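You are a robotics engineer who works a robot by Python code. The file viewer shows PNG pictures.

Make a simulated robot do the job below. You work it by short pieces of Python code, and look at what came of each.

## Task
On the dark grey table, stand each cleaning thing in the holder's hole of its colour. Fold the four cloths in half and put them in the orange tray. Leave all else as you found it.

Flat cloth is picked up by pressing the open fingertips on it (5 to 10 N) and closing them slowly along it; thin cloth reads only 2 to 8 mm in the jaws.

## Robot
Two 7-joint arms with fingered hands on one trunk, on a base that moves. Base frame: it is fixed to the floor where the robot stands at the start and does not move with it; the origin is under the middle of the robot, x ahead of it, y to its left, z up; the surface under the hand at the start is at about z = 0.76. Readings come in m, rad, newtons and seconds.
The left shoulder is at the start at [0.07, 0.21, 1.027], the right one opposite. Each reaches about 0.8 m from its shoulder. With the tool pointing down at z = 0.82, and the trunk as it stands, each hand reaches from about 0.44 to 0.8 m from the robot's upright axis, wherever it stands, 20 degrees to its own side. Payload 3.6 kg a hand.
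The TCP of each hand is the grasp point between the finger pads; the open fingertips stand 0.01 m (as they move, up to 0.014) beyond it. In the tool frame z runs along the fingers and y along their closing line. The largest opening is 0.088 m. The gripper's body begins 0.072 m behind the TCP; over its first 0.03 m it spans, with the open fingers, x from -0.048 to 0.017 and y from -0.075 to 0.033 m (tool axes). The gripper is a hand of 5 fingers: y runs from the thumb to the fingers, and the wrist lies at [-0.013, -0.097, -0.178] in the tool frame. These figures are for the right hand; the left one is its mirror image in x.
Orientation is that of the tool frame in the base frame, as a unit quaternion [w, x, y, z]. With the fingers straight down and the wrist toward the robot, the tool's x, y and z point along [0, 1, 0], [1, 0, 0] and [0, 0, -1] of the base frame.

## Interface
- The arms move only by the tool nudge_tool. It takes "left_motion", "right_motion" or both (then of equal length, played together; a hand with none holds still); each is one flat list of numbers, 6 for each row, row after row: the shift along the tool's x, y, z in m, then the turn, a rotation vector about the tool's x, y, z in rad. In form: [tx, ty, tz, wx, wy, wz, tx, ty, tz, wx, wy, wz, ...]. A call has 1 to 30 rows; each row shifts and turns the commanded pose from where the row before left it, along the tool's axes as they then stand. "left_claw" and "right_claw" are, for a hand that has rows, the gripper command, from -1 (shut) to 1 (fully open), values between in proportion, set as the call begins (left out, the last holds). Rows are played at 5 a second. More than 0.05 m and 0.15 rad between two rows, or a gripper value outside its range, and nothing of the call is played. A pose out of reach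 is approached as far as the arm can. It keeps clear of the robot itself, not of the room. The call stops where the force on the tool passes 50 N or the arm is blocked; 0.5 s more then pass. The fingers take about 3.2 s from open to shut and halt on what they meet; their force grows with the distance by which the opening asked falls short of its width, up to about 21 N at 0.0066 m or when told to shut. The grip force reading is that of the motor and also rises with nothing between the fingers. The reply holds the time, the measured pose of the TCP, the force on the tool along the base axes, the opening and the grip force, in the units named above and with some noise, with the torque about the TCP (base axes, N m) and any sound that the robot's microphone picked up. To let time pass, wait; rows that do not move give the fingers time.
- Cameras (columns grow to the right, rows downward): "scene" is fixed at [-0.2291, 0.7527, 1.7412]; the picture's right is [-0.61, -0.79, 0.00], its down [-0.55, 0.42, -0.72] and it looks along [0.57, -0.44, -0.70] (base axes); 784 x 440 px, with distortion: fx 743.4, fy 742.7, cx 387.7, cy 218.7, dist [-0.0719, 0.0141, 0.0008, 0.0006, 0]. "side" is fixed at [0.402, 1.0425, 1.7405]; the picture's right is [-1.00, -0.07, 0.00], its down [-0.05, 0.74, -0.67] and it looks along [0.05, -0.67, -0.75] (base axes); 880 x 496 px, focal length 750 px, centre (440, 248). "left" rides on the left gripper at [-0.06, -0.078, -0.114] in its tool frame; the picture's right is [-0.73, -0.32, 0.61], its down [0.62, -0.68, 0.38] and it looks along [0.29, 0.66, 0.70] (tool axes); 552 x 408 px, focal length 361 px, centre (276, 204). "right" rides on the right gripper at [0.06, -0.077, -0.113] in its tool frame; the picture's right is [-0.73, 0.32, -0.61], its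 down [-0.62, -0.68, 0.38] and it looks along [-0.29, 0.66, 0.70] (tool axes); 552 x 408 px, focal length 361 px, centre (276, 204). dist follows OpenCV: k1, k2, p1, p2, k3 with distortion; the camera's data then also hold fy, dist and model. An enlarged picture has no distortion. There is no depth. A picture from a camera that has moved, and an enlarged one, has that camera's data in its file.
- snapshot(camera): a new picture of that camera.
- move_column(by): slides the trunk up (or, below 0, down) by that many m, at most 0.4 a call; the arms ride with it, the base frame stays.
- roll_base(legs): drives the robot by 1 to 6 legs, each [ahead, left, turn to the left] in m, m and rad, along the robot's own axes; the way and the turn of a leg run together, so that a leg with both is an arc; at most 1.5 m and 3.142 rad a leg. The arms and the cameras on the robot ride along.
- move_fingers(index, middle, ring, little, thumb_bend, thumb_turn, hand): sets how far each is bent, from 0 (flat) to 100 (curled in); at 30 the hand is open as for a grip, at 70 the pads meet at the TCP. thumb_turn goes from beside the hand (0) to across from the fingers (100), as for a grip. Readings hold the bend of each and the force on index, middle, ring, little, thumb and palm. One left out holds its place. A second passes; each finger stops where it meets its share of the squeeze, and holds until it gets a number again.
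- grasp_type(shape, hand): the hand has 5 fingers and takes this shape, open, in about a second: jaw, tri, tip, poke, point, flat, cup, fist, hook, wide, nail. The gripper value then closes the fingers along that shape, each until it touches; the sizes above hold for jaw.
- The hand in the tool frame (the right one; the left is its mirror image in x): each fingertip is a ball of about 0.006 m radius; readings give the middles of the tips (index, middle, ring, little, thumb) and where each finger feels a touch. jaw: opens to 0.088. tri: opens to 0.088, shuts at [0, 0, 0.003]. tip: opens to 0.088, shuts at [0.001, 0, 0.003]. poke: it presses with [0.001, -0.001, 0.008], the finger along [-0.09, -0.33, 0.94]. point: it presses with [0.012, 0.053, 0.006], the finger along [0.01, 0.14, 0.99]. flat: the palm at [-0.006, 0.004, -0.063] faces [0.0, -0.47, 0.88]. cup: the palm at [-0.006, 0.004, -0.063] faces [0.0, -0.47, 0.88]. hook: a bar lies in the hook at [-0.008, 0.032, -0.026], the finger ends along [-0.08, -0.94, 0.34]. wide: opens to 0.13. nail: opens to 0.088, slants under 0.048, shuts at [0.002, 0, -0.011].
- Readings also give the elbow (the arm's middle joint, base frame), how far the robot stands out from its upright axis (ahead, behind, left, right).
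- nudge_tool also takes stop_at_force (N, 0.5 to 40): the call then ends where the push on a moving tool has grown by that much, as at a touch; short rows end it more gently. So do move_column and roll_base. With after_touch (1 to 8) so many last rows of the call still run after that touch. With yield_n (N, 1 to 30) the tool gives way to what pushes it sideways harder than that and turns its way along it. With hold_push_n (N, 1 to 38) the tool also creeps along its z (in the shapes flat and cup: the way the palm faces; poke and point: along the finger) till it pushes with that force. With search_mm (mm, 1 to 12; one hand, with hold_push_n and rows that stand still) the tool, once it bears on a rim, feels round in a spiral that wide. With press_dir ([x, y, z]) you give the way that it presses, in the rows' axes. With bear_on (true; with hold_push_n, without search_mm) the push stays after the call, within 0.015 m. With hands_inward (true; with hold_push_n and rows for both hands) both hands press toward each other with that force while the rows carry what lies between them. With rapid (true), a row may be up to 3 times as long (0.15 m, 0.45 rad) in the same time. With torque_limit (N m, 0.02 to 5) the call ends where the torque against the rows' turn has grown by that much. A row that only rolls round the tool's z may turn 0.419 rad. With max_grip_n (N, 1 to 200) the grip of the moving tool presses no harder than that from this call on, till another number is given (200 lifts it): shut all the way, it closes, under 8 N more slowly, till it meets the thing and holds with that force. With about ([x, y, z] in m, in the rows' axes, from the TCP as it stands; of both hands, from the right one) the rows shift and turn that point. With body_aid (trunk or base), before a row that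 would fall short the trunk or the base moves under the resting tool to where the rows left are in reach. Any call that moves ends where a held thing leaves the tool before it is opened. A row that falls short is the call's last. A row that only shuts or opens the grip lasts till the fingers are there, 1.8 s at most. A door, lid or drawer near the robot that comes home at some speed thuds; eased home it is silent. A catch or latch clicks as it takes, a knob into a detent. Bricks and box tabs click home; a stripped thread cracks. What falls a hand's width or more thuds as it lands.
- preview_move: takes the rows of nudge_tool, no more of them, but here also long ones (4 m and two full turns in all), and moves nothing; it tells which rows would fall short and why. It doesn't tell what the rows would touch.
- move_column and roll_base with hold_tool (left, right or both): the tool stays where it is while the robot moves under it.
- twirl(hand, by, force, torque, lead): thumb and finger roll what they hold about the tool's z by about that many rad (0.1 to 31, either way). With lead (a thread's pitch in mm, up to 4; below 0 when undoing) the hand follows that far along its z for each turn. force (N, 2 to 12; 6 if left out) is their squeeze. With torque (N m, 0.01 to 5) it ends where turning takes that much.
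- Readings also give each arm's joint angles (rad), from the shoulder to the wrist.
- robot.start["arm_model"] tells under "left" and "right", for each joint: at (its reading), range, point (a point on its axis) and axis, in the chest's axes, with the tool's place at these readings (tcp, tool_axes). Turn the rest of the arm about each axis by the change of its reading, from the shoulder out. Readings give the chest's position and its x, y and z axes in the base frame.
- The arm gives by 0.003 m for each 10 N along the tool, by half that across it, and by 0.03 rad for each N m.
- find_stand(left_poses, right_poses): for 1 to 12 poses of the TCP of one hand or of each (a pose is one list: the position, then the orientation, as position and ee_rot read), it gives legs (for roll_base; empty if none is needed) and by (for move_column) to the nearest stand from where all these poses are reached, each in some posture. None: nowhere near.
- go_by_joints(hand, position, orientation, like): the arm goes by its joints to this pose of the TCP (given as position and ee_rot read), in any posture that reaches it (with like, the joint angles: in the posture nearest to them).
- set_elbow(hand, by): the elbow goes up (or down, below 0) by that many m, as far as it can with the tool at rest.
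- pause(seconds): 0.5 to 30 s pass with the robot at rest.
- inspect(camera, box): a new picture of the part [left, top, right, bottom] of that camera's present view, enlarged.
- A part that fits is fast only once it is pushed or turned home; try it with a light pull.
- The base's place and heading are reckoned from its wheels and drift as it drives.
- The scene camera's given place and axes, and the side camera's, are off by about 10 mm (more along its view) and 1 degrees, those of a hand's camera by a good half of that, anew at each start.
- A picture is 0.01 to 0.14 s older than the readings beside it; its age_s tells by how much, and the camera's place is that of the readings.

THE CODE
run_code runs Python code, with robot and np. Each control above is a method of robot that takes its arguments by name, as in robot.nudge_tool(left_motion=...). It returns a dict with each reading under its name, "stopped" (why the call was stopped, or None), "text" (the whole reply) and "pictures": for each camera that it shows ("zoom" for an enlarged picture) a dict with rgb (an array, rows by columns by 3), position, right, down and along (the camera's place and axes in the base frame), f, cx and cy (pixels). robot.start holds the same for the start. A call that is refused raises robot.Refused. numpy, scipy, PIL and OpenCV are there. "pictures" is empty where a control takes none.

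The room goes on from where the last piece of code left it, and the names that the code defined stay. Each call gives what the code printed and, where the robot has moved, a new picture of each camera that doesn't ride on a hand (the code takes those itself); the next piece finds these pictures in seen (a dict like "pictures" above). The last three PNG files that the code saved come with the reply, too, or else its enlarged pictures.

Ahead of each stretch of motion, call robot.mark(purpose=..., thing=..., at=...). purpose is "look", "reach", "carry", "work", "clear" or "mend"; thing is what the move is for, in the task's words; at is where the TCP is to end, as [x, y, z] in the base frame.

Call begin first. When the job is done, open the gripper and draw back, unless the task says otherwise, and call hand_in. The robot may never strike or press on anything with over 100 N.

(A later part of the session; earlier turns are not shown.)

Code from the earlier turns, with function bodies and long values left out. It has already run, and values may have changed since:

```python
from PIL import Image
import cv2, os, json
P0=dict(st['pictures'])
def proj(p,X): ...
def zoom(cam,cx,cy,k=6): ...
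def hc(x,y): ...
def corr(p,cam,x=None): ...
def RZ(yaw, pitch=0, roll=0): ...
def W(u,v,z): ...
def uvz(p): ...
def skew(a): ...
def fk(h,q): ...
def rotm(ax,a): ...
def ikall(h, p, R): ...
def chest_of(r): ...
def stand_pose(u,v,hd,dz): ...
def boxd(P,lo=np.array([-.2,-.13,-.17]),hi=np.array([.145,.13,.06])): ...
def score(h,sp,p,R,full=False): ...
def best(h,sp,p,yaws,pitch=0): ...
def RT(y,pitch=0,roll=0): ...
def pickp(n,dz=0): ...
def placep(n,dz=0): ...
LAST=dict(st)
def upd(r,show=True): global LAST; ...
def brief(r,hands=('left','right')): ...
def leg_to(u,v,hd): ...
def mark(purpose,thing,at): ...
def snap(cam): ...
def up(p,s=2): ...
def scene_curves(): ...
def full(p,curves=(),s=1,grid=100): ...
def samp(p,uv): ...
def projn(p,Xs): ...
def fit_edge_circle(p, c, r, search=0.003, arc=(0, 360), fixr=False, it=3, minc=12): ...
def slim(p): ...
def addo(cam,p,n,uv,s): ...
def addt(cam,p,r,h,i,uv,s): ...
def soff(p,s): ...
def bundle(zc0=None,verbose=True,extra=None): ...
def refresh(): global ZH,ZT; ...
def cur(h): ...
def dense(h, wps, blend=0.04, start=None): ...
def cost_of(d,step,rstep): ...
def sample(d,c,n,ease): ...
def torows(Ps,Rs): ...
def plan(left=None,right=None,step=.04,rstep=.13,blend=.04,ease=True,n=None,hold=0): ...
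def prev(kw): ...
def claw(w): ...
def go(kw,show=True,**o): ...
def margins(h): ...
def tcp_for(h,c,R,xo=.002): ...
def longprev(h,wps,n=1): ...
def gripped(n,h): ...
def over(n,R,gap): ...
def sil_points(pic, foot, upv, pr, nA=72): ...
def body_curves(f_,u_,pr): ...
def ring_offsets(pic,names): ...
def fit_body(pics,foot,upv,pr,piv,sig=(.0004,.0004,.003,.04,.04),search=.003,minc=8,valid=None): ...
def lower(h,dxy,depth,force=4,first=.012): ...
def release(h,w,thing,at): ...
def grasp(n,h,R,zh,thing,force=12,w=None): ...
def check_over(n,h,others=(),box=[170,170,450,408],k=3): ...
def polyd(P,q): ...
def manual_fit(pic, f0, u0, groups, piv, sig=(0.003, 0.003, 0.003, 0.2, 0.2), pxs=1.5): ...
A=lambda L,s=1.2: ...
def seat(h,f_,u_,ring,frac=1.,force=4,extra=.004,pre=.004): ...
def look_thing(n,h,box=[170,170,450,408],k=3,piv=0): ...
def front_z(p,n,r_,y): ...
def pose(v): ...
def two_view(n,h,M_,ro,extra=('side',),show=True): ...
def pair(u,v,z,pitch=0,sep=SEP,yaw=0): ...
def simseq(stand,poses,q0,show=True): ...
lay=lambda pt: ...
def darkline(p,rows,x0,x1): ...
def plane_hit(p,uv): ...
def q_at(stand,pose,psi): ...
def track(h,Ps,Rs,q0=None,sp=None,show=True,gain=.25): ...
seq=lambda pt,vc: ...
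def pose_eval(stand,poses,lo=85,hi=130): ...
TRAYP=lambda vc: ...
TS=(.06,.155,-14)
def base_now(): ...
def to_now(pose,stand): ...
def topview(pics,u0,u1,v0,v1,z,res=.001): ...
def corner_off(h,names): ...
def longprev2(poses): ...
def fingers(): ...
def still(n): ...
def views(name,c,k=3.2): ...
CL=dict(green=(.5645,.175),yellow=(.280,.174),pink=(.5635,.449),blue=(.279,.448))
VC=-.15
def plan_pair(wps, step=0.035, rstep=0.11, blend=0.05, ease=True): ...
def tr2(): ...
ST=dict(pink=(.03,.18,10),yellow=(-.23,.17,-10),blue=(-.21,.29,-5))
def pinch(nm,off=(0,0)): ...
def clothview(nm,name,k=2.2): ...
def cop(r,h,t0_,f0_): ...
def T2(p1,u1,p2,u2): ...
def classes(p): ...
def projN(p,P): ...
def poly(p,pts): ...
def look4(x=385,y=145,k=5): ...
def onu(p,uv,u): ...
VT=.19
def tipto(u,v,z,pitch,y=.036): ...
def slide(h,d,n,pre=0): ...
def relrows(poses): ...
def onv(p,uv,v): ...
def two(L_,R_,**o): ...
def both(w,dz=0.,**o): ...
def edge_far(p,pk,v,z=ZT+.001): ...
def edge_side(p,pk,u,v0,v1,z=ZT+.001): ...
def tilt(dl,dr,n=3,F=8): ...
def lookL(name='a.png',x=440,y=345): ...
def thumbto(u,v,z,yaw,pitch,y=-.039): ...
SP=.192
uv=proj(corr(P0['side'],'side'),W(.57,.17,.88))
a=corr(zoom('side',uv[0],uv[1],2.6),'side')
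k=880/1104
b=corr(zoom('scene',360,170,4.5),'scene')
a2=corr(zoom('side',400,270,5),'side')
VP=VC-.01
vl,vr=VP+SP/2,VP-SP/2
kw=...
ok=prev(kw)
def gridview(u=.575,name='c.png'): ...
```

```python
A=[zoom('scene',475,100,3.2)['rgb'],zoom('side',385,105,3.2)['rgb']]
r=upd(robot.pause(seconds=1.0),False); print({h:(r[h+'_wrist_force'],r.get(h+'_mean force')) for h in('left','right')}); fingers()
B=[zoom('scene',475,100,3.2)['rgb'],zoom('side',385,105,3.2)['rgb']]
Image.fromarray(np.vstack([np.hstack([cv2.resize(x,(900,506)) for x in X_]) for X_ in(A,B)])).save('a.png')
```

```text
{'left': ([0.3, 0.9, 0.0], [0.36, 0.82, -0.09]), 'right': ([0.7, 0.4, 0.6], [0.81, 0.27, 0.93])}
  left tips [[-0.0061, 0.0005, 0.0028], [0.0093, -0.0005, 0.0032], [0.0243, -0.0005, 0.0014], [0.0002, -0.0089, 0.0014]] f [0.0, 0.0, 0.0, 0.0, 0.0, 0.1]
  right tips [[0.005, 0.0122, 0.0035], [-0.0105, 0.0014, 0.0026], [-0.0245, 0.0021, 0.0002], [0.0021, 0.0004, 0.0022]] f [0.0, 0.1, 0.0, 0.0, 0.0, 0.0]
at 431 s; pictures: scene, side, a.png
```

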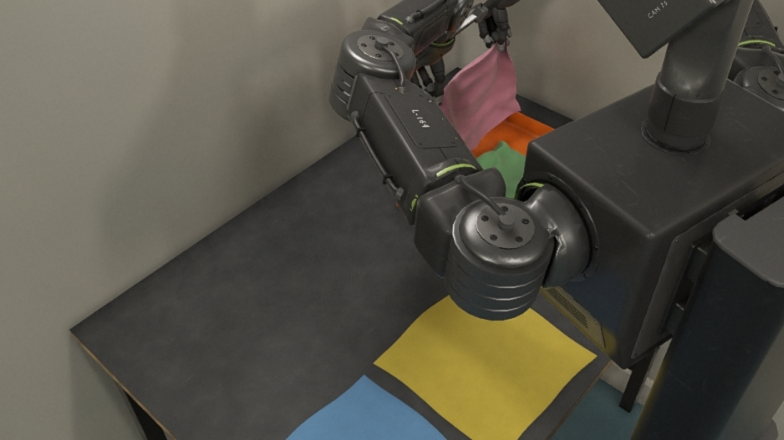

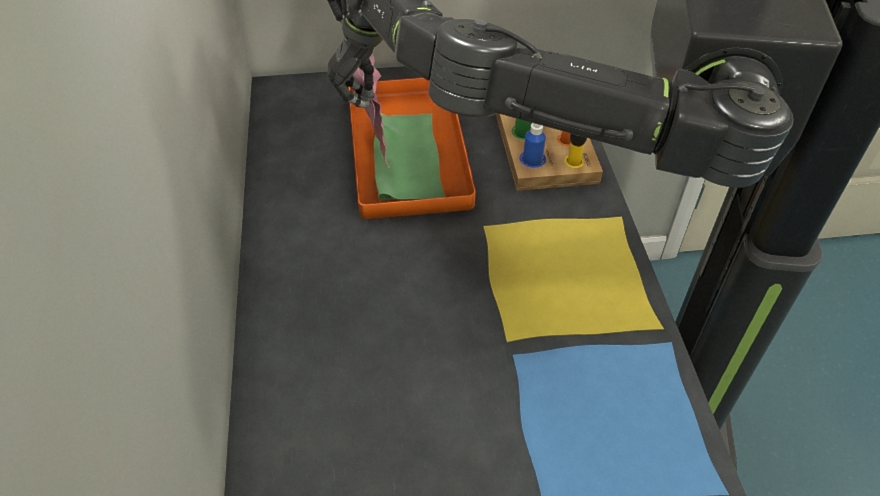

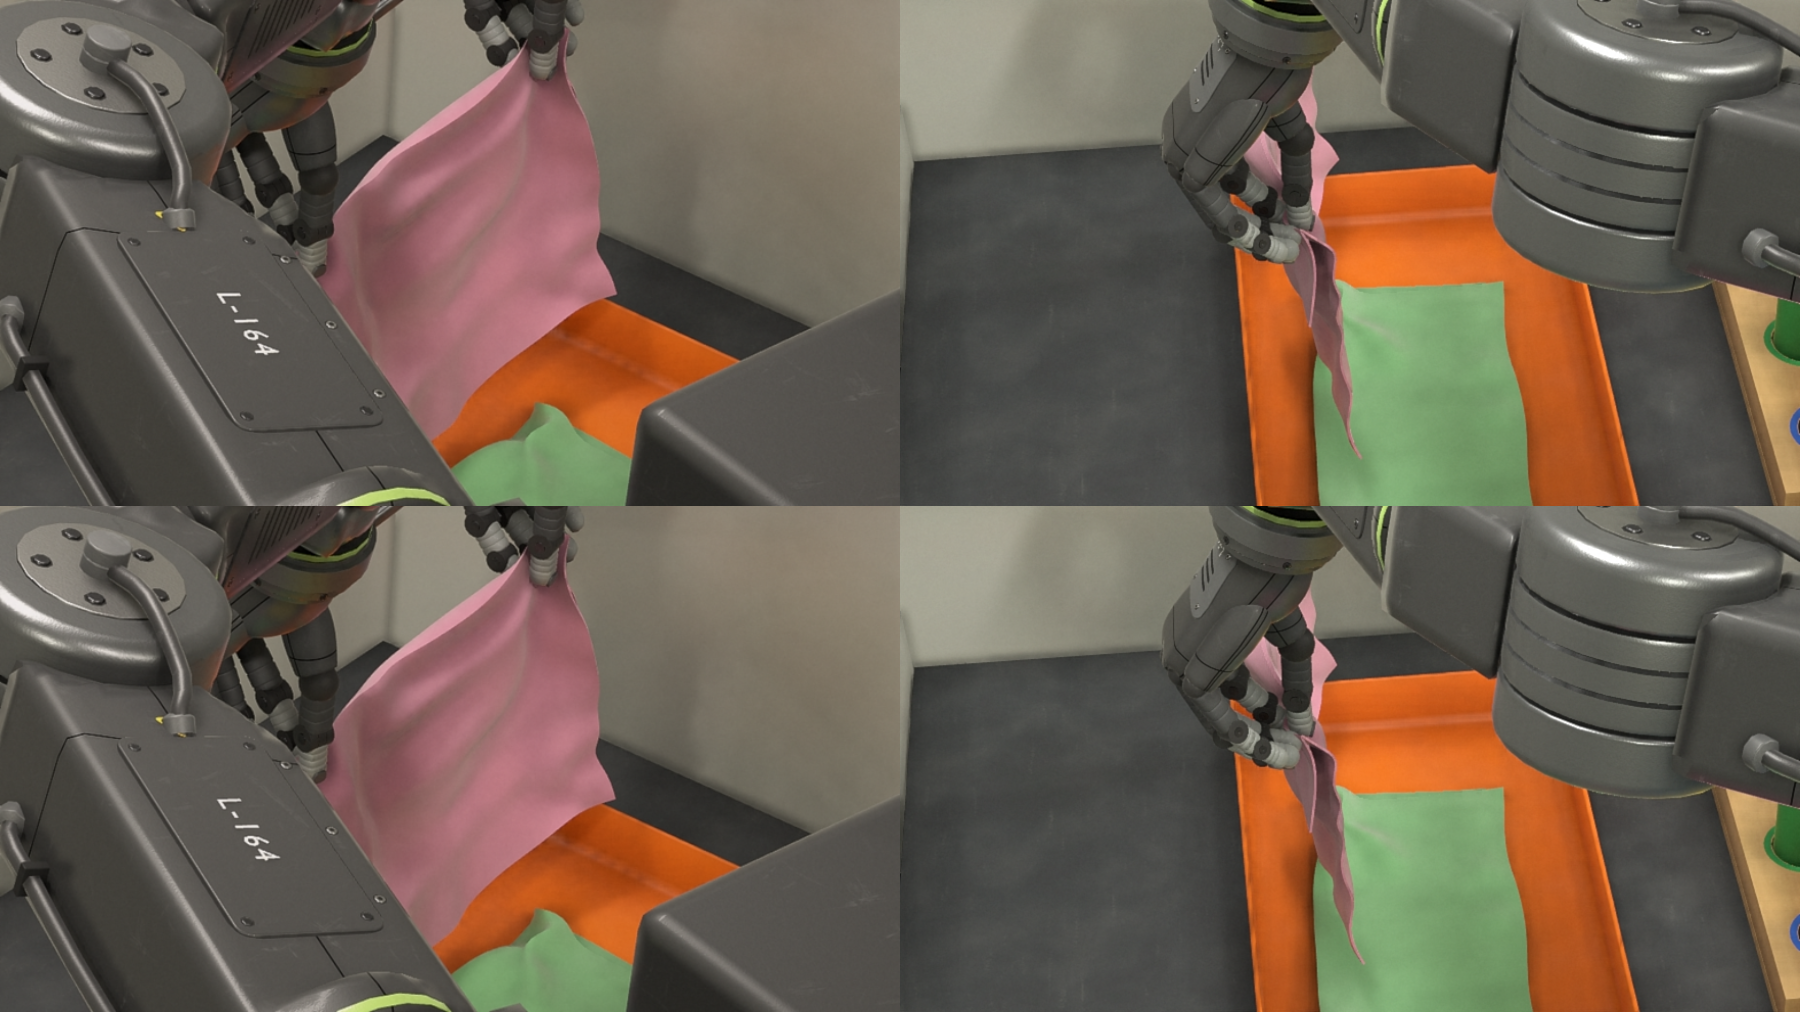

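```python
kw=two([(.598,vl,.928,-20),(.588,vl,.903,-19)],[(.598,vr,.942,-20),(.588,vr,.915,-19)],step=.014,blend=.008)
ok=prev(kw)
if ok:
    go(kw); _=look4(400,140,4)
```

```text
preview 8 rows: ['every row is in reach']
t 433.1 stopped: None
  > left joints allow a turn about the tool's z of: [1.745, -0.524]
  > right joints allow a turn about the tool's z of: [1.396, 0.0]
  left uvz [ 0.5881 -0.0632  0.9032] yaw 0.4 tilt 19.0 F [0.7, 0.2, -0.3] w 0.0 g 20.9 q [1.5, -0.07, -1.78, 1.04, 1.3, -1.3, 1.44] elb [0.461 0.222 1.166]
  right uvz [ 0.5872 -0.2551  0.9155] yaw 0.2 tilt 19.5 F [0.9, 0.9, 1.2] w 0.0 g 20.9 q [1.6, 0.74, -1.89, 1.25, -1.54, 1.0, -2.86] elb [ 0.272 -0.306  1.193]
at 433 s; pictures: scene, side, a.png
```

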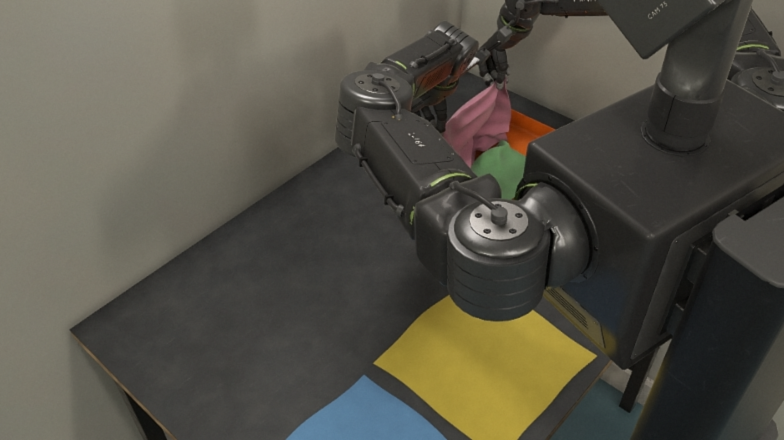

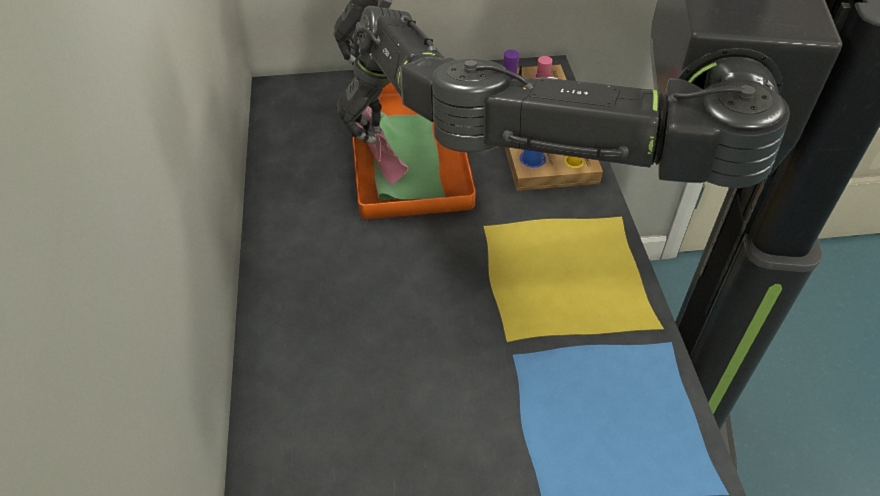

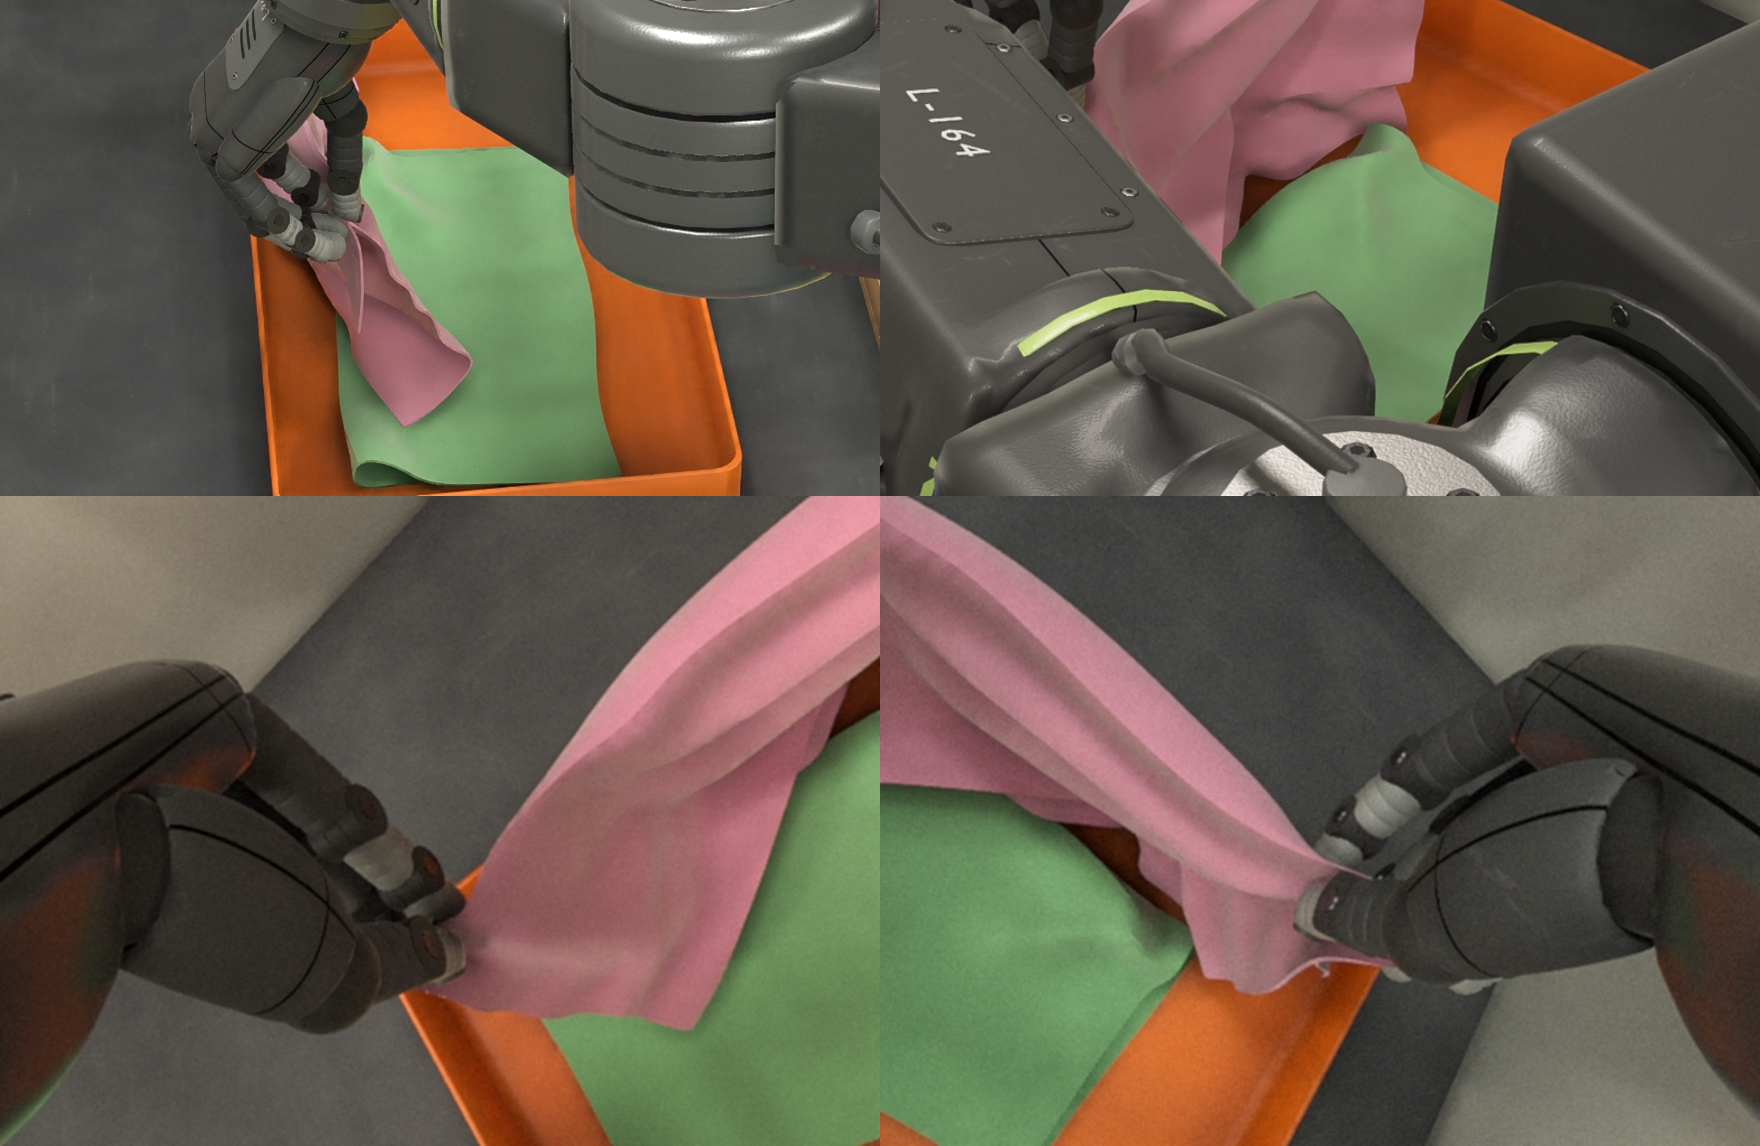

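```python
mark('mend','pink cloth',W(.485,VT,.79))
kw=two([(.59,vl,.96,-20),(.59,vl+.03,1.0,-21),(.63,.08+SP/2,1.0,-13),(.69,VT+SP/2,.965,-3)],[(.59,vr,.972,-20),(.59,vr+.03,1.012,-21),(.63,.08-SP/2,1.012,-13),(.69,VT-SP/2,.977,-3)],step=.03,blend=.04)
ok=prev(kw)
if ok: go(kw); fingers(); views('b.png',W(.66,VT,.87),2.6)
```

```text
preview 17 rows: ['every row is in reach']
t 438.0 stopped: None
  > left joints allow a turn about the tool's z of: [1.92, -1.396]
  > right joints allow a turn about the tool's z of: [0.873, -0.524]
  left uvz [0.6905 0.2859 0.9629] yaw -0.3 tilt 3.2 F [-0.1, 0.7, 0.1] w 0.0 g 20.9 q [1.89, 0.92, -2.14, 1.76, 1.1, -0.97, 1.29] elb [0.428 0.516 1.242]
  right uvz [0.6922 0.0931 0.9771] yaw -0.1 tilt 2.7 F [0.2, 0.6, 0.8] w 0.0 g 20.6 q [1.68, -0.01, -1.87, 1.09, -1.85, 0.98, -2.11] elb [ 0.383 -0.109  1.217]
  left tips [[-0.0061, 0.0005, 0.0028], [0.0095, -0.0019, 0.0041], [0.0243, -0.0005, 0.0014], [0.0002, -0.0089, 0.0014]] f [0.0, 0.1, 0.0, 0.1, 0.0, 0.1]
  right tips [[0.0058, 0.0125, 0.0035], [-0.0105, 0.0014, 0.0026], [-0.0245, 0.0021, 0.0002], [0.0021, 0.0004, 0.0022]] f [0.0, 0.0, 0.0, 0.0, 0.1, 0.0]
at 438 s; pictures: scene, side, b.png
```

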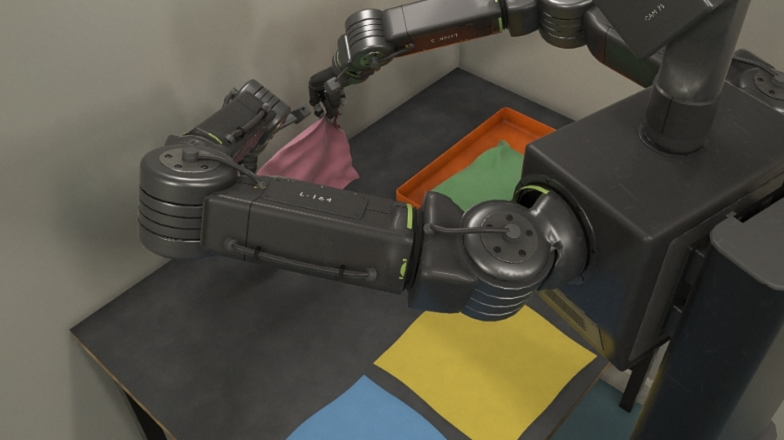

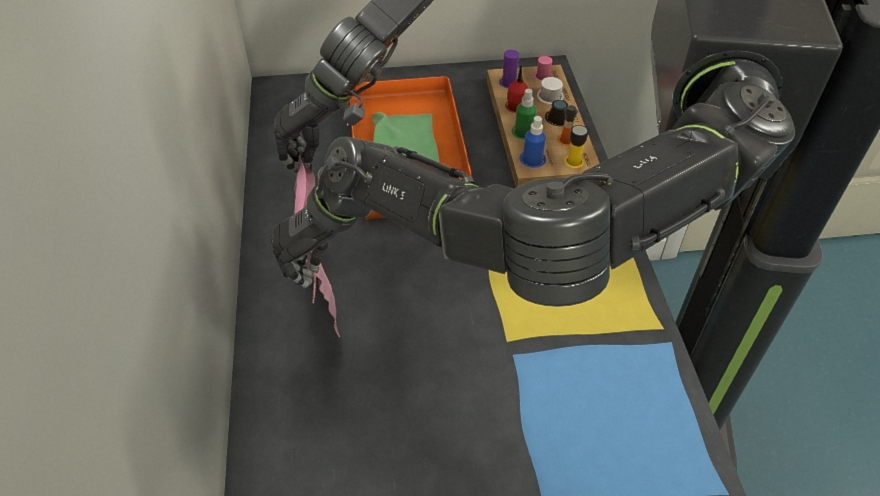

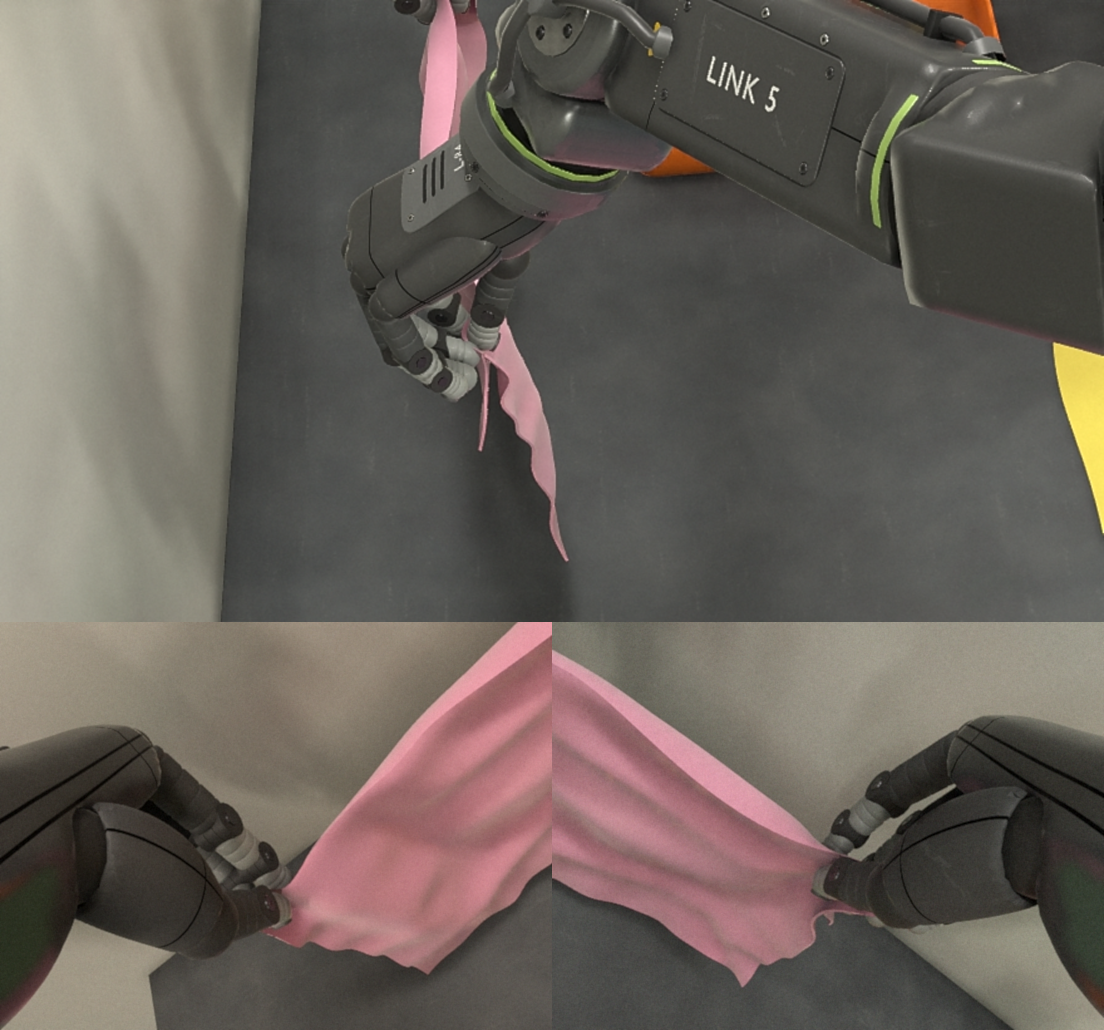

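```python
vl,vr=VT+SP/2,VT-SP/2
kw=two([(.68,vl,.908,0),(.625,vl,.882,0),(.555,vl,.83,-4),(.505,vl,.797,-7),(.485,vl,.789,-7)],[(.68,vr,.922,0),(.625,vr,.892,0),(.555,vr,.835,-4),(.497,vr,.797,-7),(.475,vr,.789,-7)],step=.02,blend=.02)
if prev(kw):
    go(kw); views('b.png',W(.56,VT,.78),3.0); CL['pink']=(.55,VT); ps=clothview('pink','top.png')
```

```text
preview 17 rows: ['every row is in reach']
t 441.9 stopped: None
  > left joints allow a turn about the tool's z of: [1.047, -1.222]
  > right joints allow a turn about the tool's z of: [1.571, -1.047]
  left uvz [0.4852 0.2855 0.7887] yaw 0.1 tilt 6.8 F [1.1, 0.7, -0.2] w 0.0 g 21.3 q [1.34, 1.02, -2.17, 2.22, 0.34, -1.18, 1.92] elb [0.405 0.543 1.136]
  right uvz [0.4745 0.0942 0.7893] yaw -0.3 tilt 7.1 F [0.9, 0.5, 0.8] w 0.0 g 20.6 q [1.39, 0.19, -2.1, 1.83, -2.51, 1.14, -1.34] elb [ 0.36  -0.17   1.123]
at 442 s; pictures: scene, side, b.png, top.png
```

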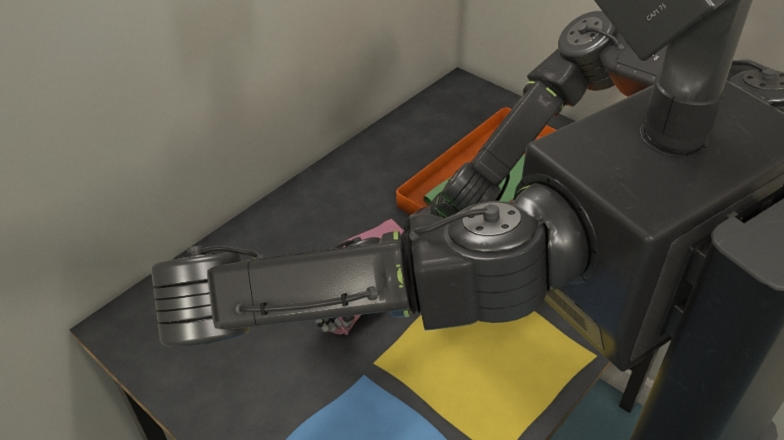

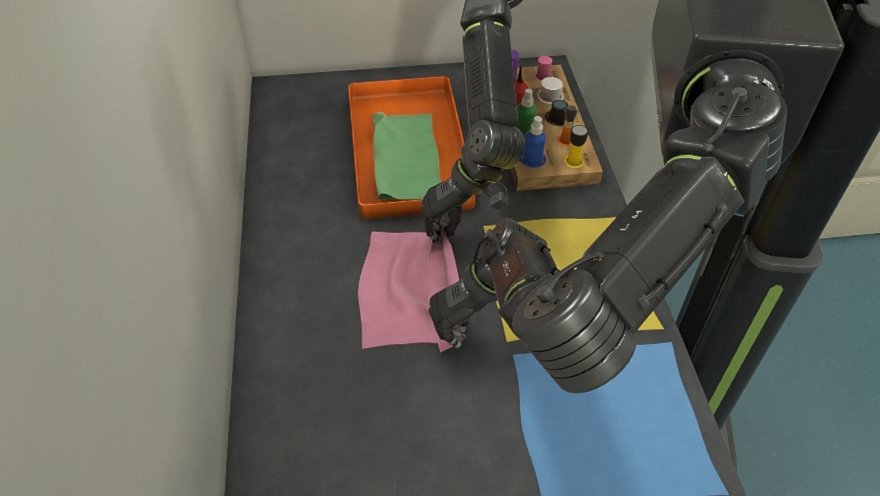

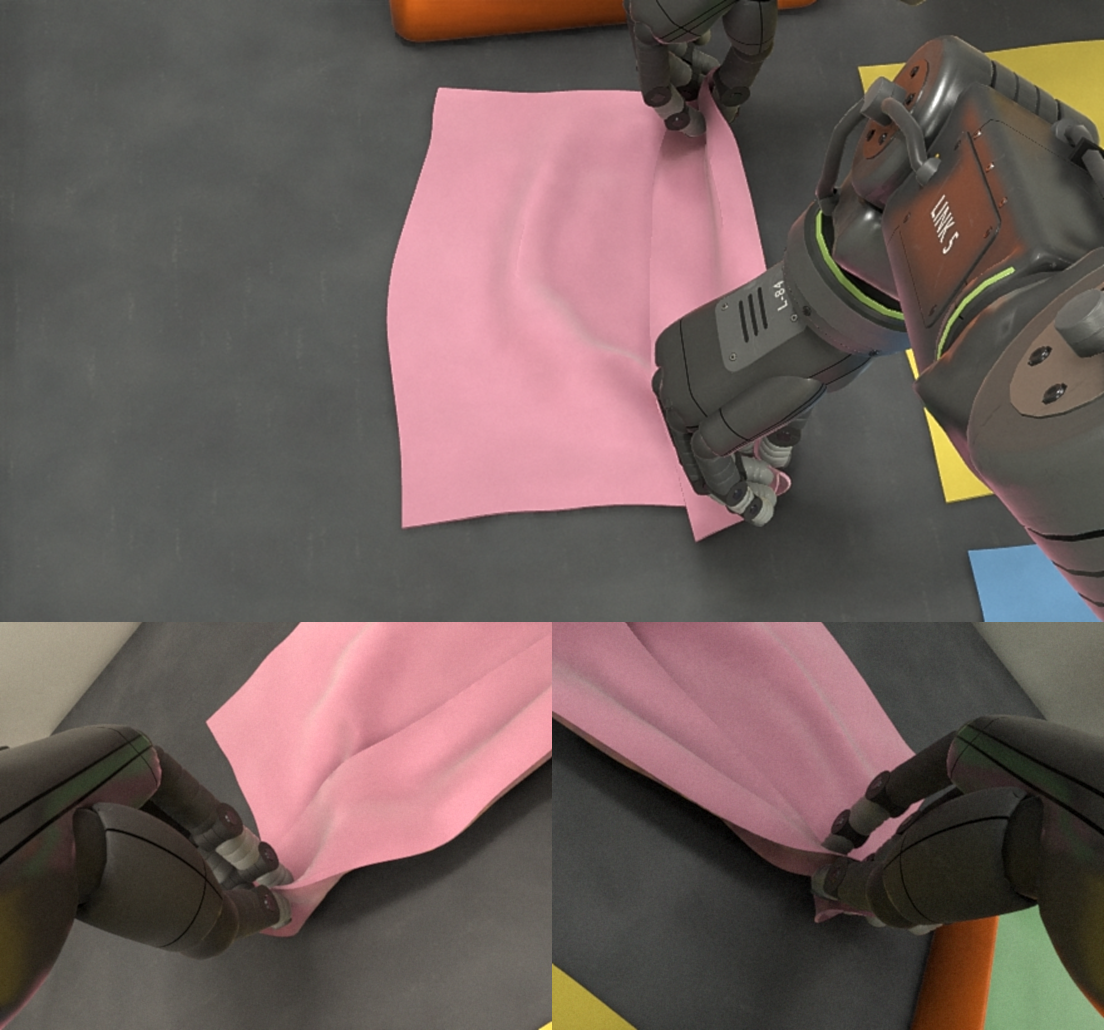

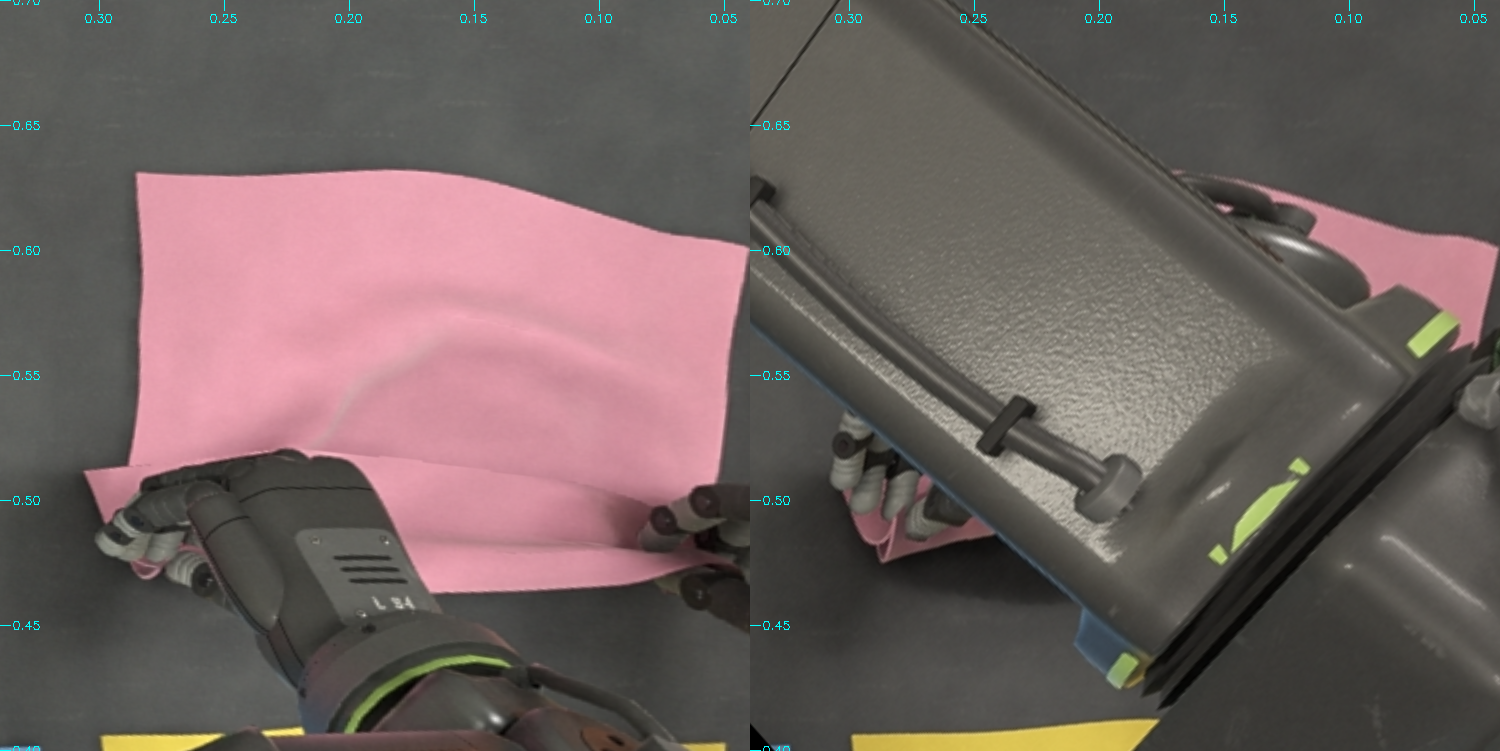

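```python
import inspect as _I
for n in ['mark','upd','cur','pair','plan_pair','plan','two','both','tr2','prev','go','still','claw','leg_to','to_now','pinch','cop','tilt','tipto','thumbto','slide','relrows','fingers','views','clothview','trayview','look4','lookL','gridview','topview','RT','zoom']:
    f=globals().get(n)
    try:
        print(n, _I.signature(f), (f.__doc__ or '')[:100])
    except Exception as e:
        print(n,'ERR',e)
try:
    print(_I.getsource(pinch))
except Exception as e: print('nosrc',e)
print(LAST.keys())
print(CL,ST,TS)
clothview('pink','pink_now.png')
```

```text
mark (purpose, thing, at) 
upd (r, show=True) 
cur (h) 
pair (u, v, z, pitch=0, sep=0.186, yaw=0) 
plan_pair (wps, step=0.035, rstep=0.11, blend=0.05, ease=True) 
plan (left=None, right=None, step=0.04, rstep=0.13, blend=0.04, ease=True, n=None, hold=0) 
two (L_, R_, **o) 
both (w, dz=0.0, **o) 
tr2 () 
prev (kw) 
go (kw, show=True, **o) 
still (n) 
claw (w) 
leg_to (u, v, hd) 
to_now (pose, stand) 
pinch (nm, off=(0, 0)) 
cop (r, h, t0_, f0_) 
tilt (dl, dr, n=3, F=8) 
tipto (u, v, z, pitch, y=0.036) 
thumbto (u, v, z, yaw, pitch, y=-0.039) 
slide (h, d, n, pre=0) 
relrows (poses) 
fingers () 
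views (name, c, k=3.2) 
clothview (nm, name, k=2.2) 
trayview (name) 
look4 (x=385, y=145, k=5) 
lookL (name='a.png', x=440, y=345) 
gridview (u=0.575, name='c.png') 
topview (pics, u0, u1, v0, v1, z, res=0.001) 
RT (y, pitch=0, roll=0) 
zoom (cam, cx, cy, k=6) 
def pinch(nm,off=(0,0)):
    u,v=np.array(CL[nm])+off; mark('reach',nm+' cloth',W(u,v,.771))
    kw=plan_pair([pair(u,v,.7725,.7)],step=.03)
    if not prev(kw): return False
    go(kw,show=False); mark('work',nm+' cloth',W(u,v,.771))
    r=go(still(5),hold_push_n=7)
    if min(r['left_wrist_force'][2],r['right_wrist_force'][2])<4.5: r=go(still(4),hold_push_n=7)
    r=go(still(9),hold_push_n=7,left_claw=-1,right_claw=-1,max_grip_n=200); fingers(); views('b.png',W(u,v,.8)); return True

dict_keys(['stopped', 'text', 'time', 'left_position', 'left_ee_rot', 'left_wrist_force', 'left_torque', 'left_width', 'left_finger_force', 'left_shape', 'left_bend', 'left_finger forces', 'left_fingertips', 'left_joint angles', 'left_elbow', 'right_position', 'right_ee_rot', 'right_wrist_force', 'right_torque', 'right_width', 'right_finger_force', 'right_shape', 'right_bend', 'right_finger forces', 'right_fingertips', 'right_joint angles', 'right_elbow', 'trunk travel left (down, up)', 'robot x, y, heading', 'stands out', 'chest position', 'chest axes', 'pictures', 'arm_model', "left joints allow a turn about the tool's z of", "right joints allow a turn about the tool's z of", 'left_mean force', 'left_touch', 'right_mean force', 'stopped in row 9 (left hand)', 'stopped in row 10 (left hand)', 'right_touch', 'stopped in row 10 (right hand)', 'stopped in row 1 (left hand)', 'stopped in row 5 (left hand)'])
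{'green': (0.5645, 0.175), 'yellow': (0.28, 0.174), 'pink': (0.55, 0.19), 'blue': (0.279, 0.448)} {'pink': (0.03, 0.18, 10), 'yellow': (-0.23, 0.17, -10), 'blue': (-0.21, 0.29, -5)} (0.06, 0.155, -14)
at 442 s; pictures: pink_now.png
```

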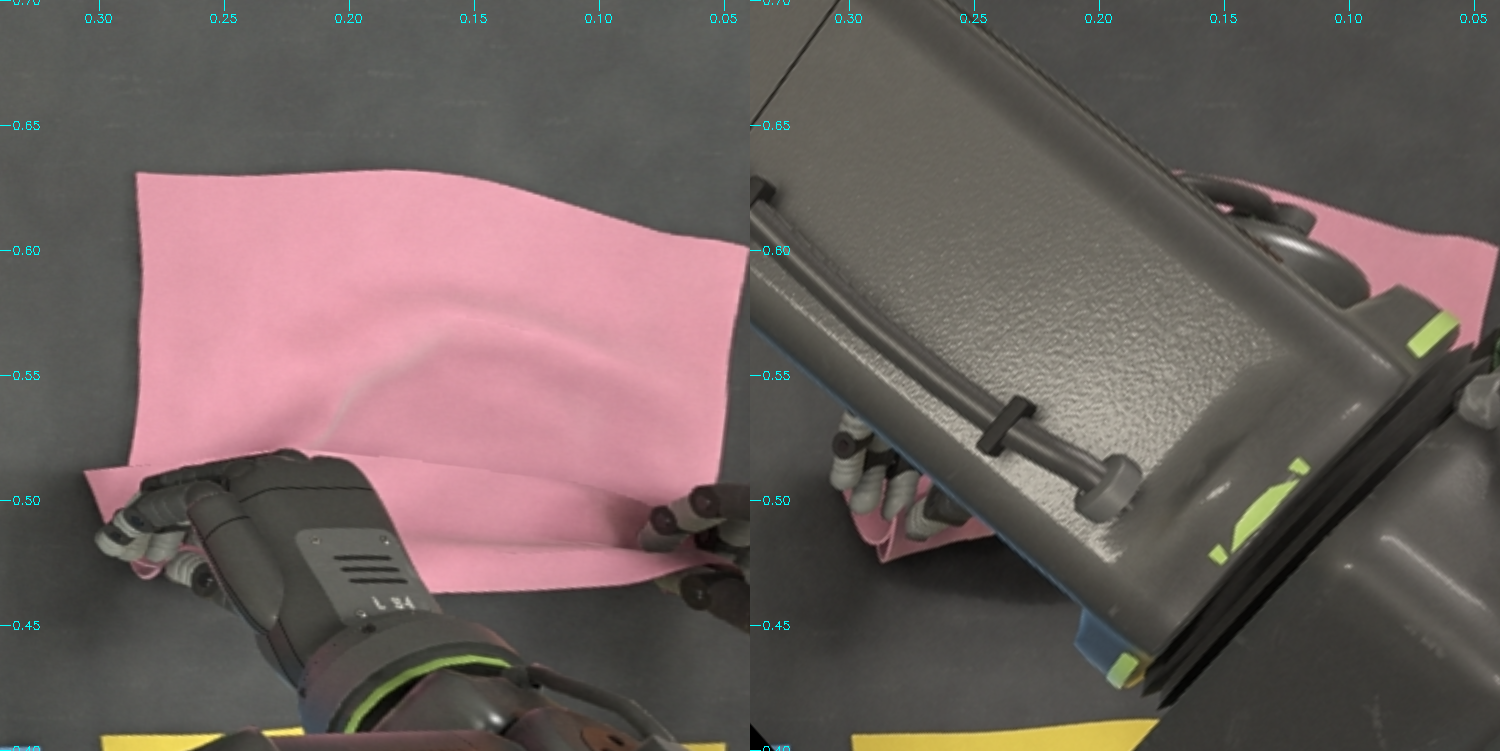

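```python
views('b.png',W(.48,.19,.78))
```

```text
at 442 s; pictures: b.png
```

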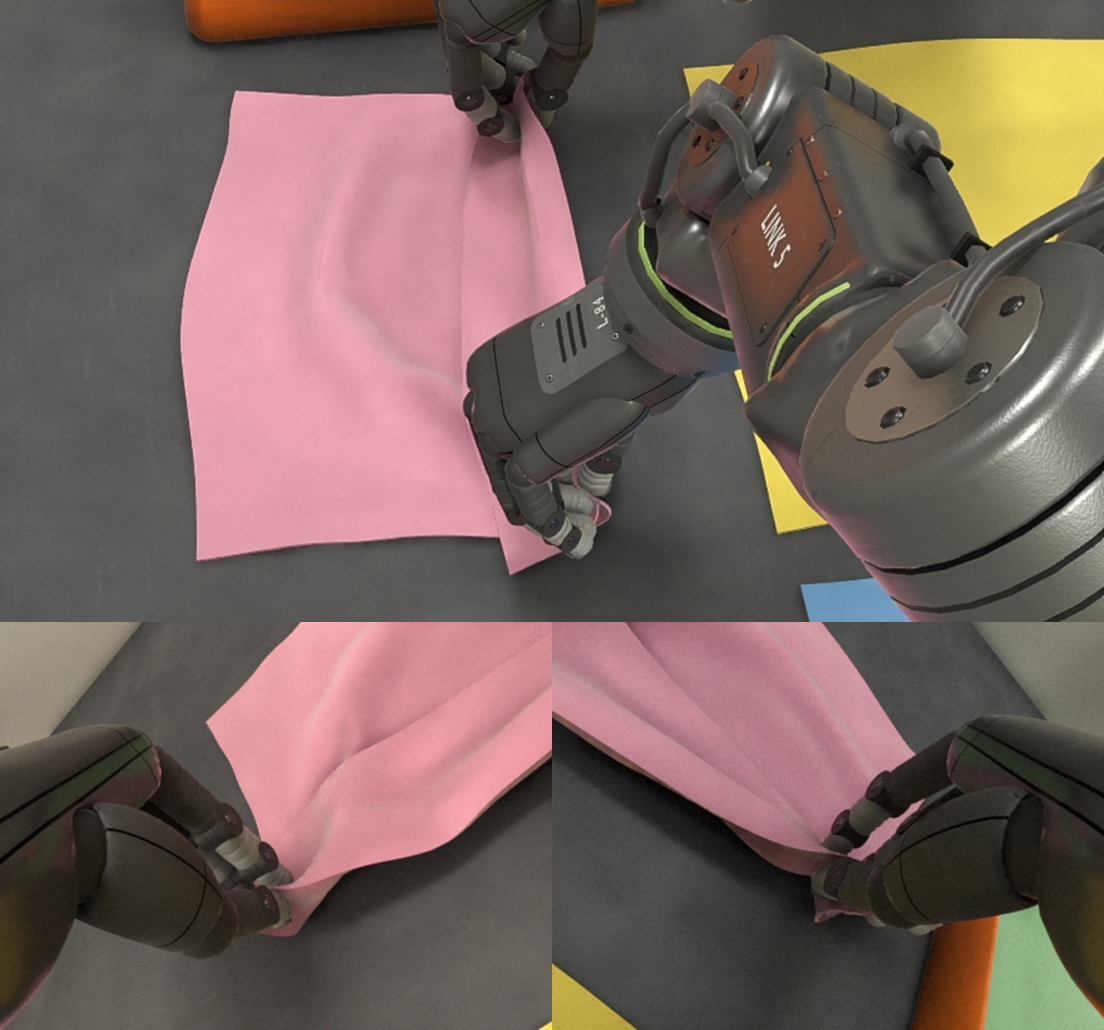

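```python
for h in('left','right'): print(h,uvz(cur(h)[0]).round(4),'elbow',uvz(np.array(LAST[h+'_elbow'])).round(3), LAST[h+'_width'])
kw=two([(.492,.2855,.806,5),(.553,.2855,.808,18)],[(.482,.094,.806,5),(.538,.094,.808,18)],step=.014,rstep=.07)
prev(kw); tr2()
Image.fromarray(np.vstack([cv2.resize(snap('scene')['rgb'],(1320,741)),cv2.resize(snap('side')['rgb'],(1320,744))])).save('a.png')
```

```text
left [0.4852 0.2855 0.7887] elbow [0.405 0.543 1.136] 0.0
right [0.4745 0.0942 0.7893] elbow [ 0.36  -0.17   1.123] 0.0
preview 9 rows: ['every row is in reach']
left q [ 0.86  1.06 -1.7   2.15 -0.19 -1.3   1.86] err 0.0000 margin 0.09 elbow min [0.37 0.55 1.08] max [0.4  0.56 1.13]
right q [ 1.55 -0.02 -2.42  1.77 -2.86  1.2  -0.82] err 0.0058 margin 0.00 elbow min [ 0.36 -0.17  1.12] max [ 0.38 -0.11  1.16]
at 442 s; pictures: scene, side, a.png
```

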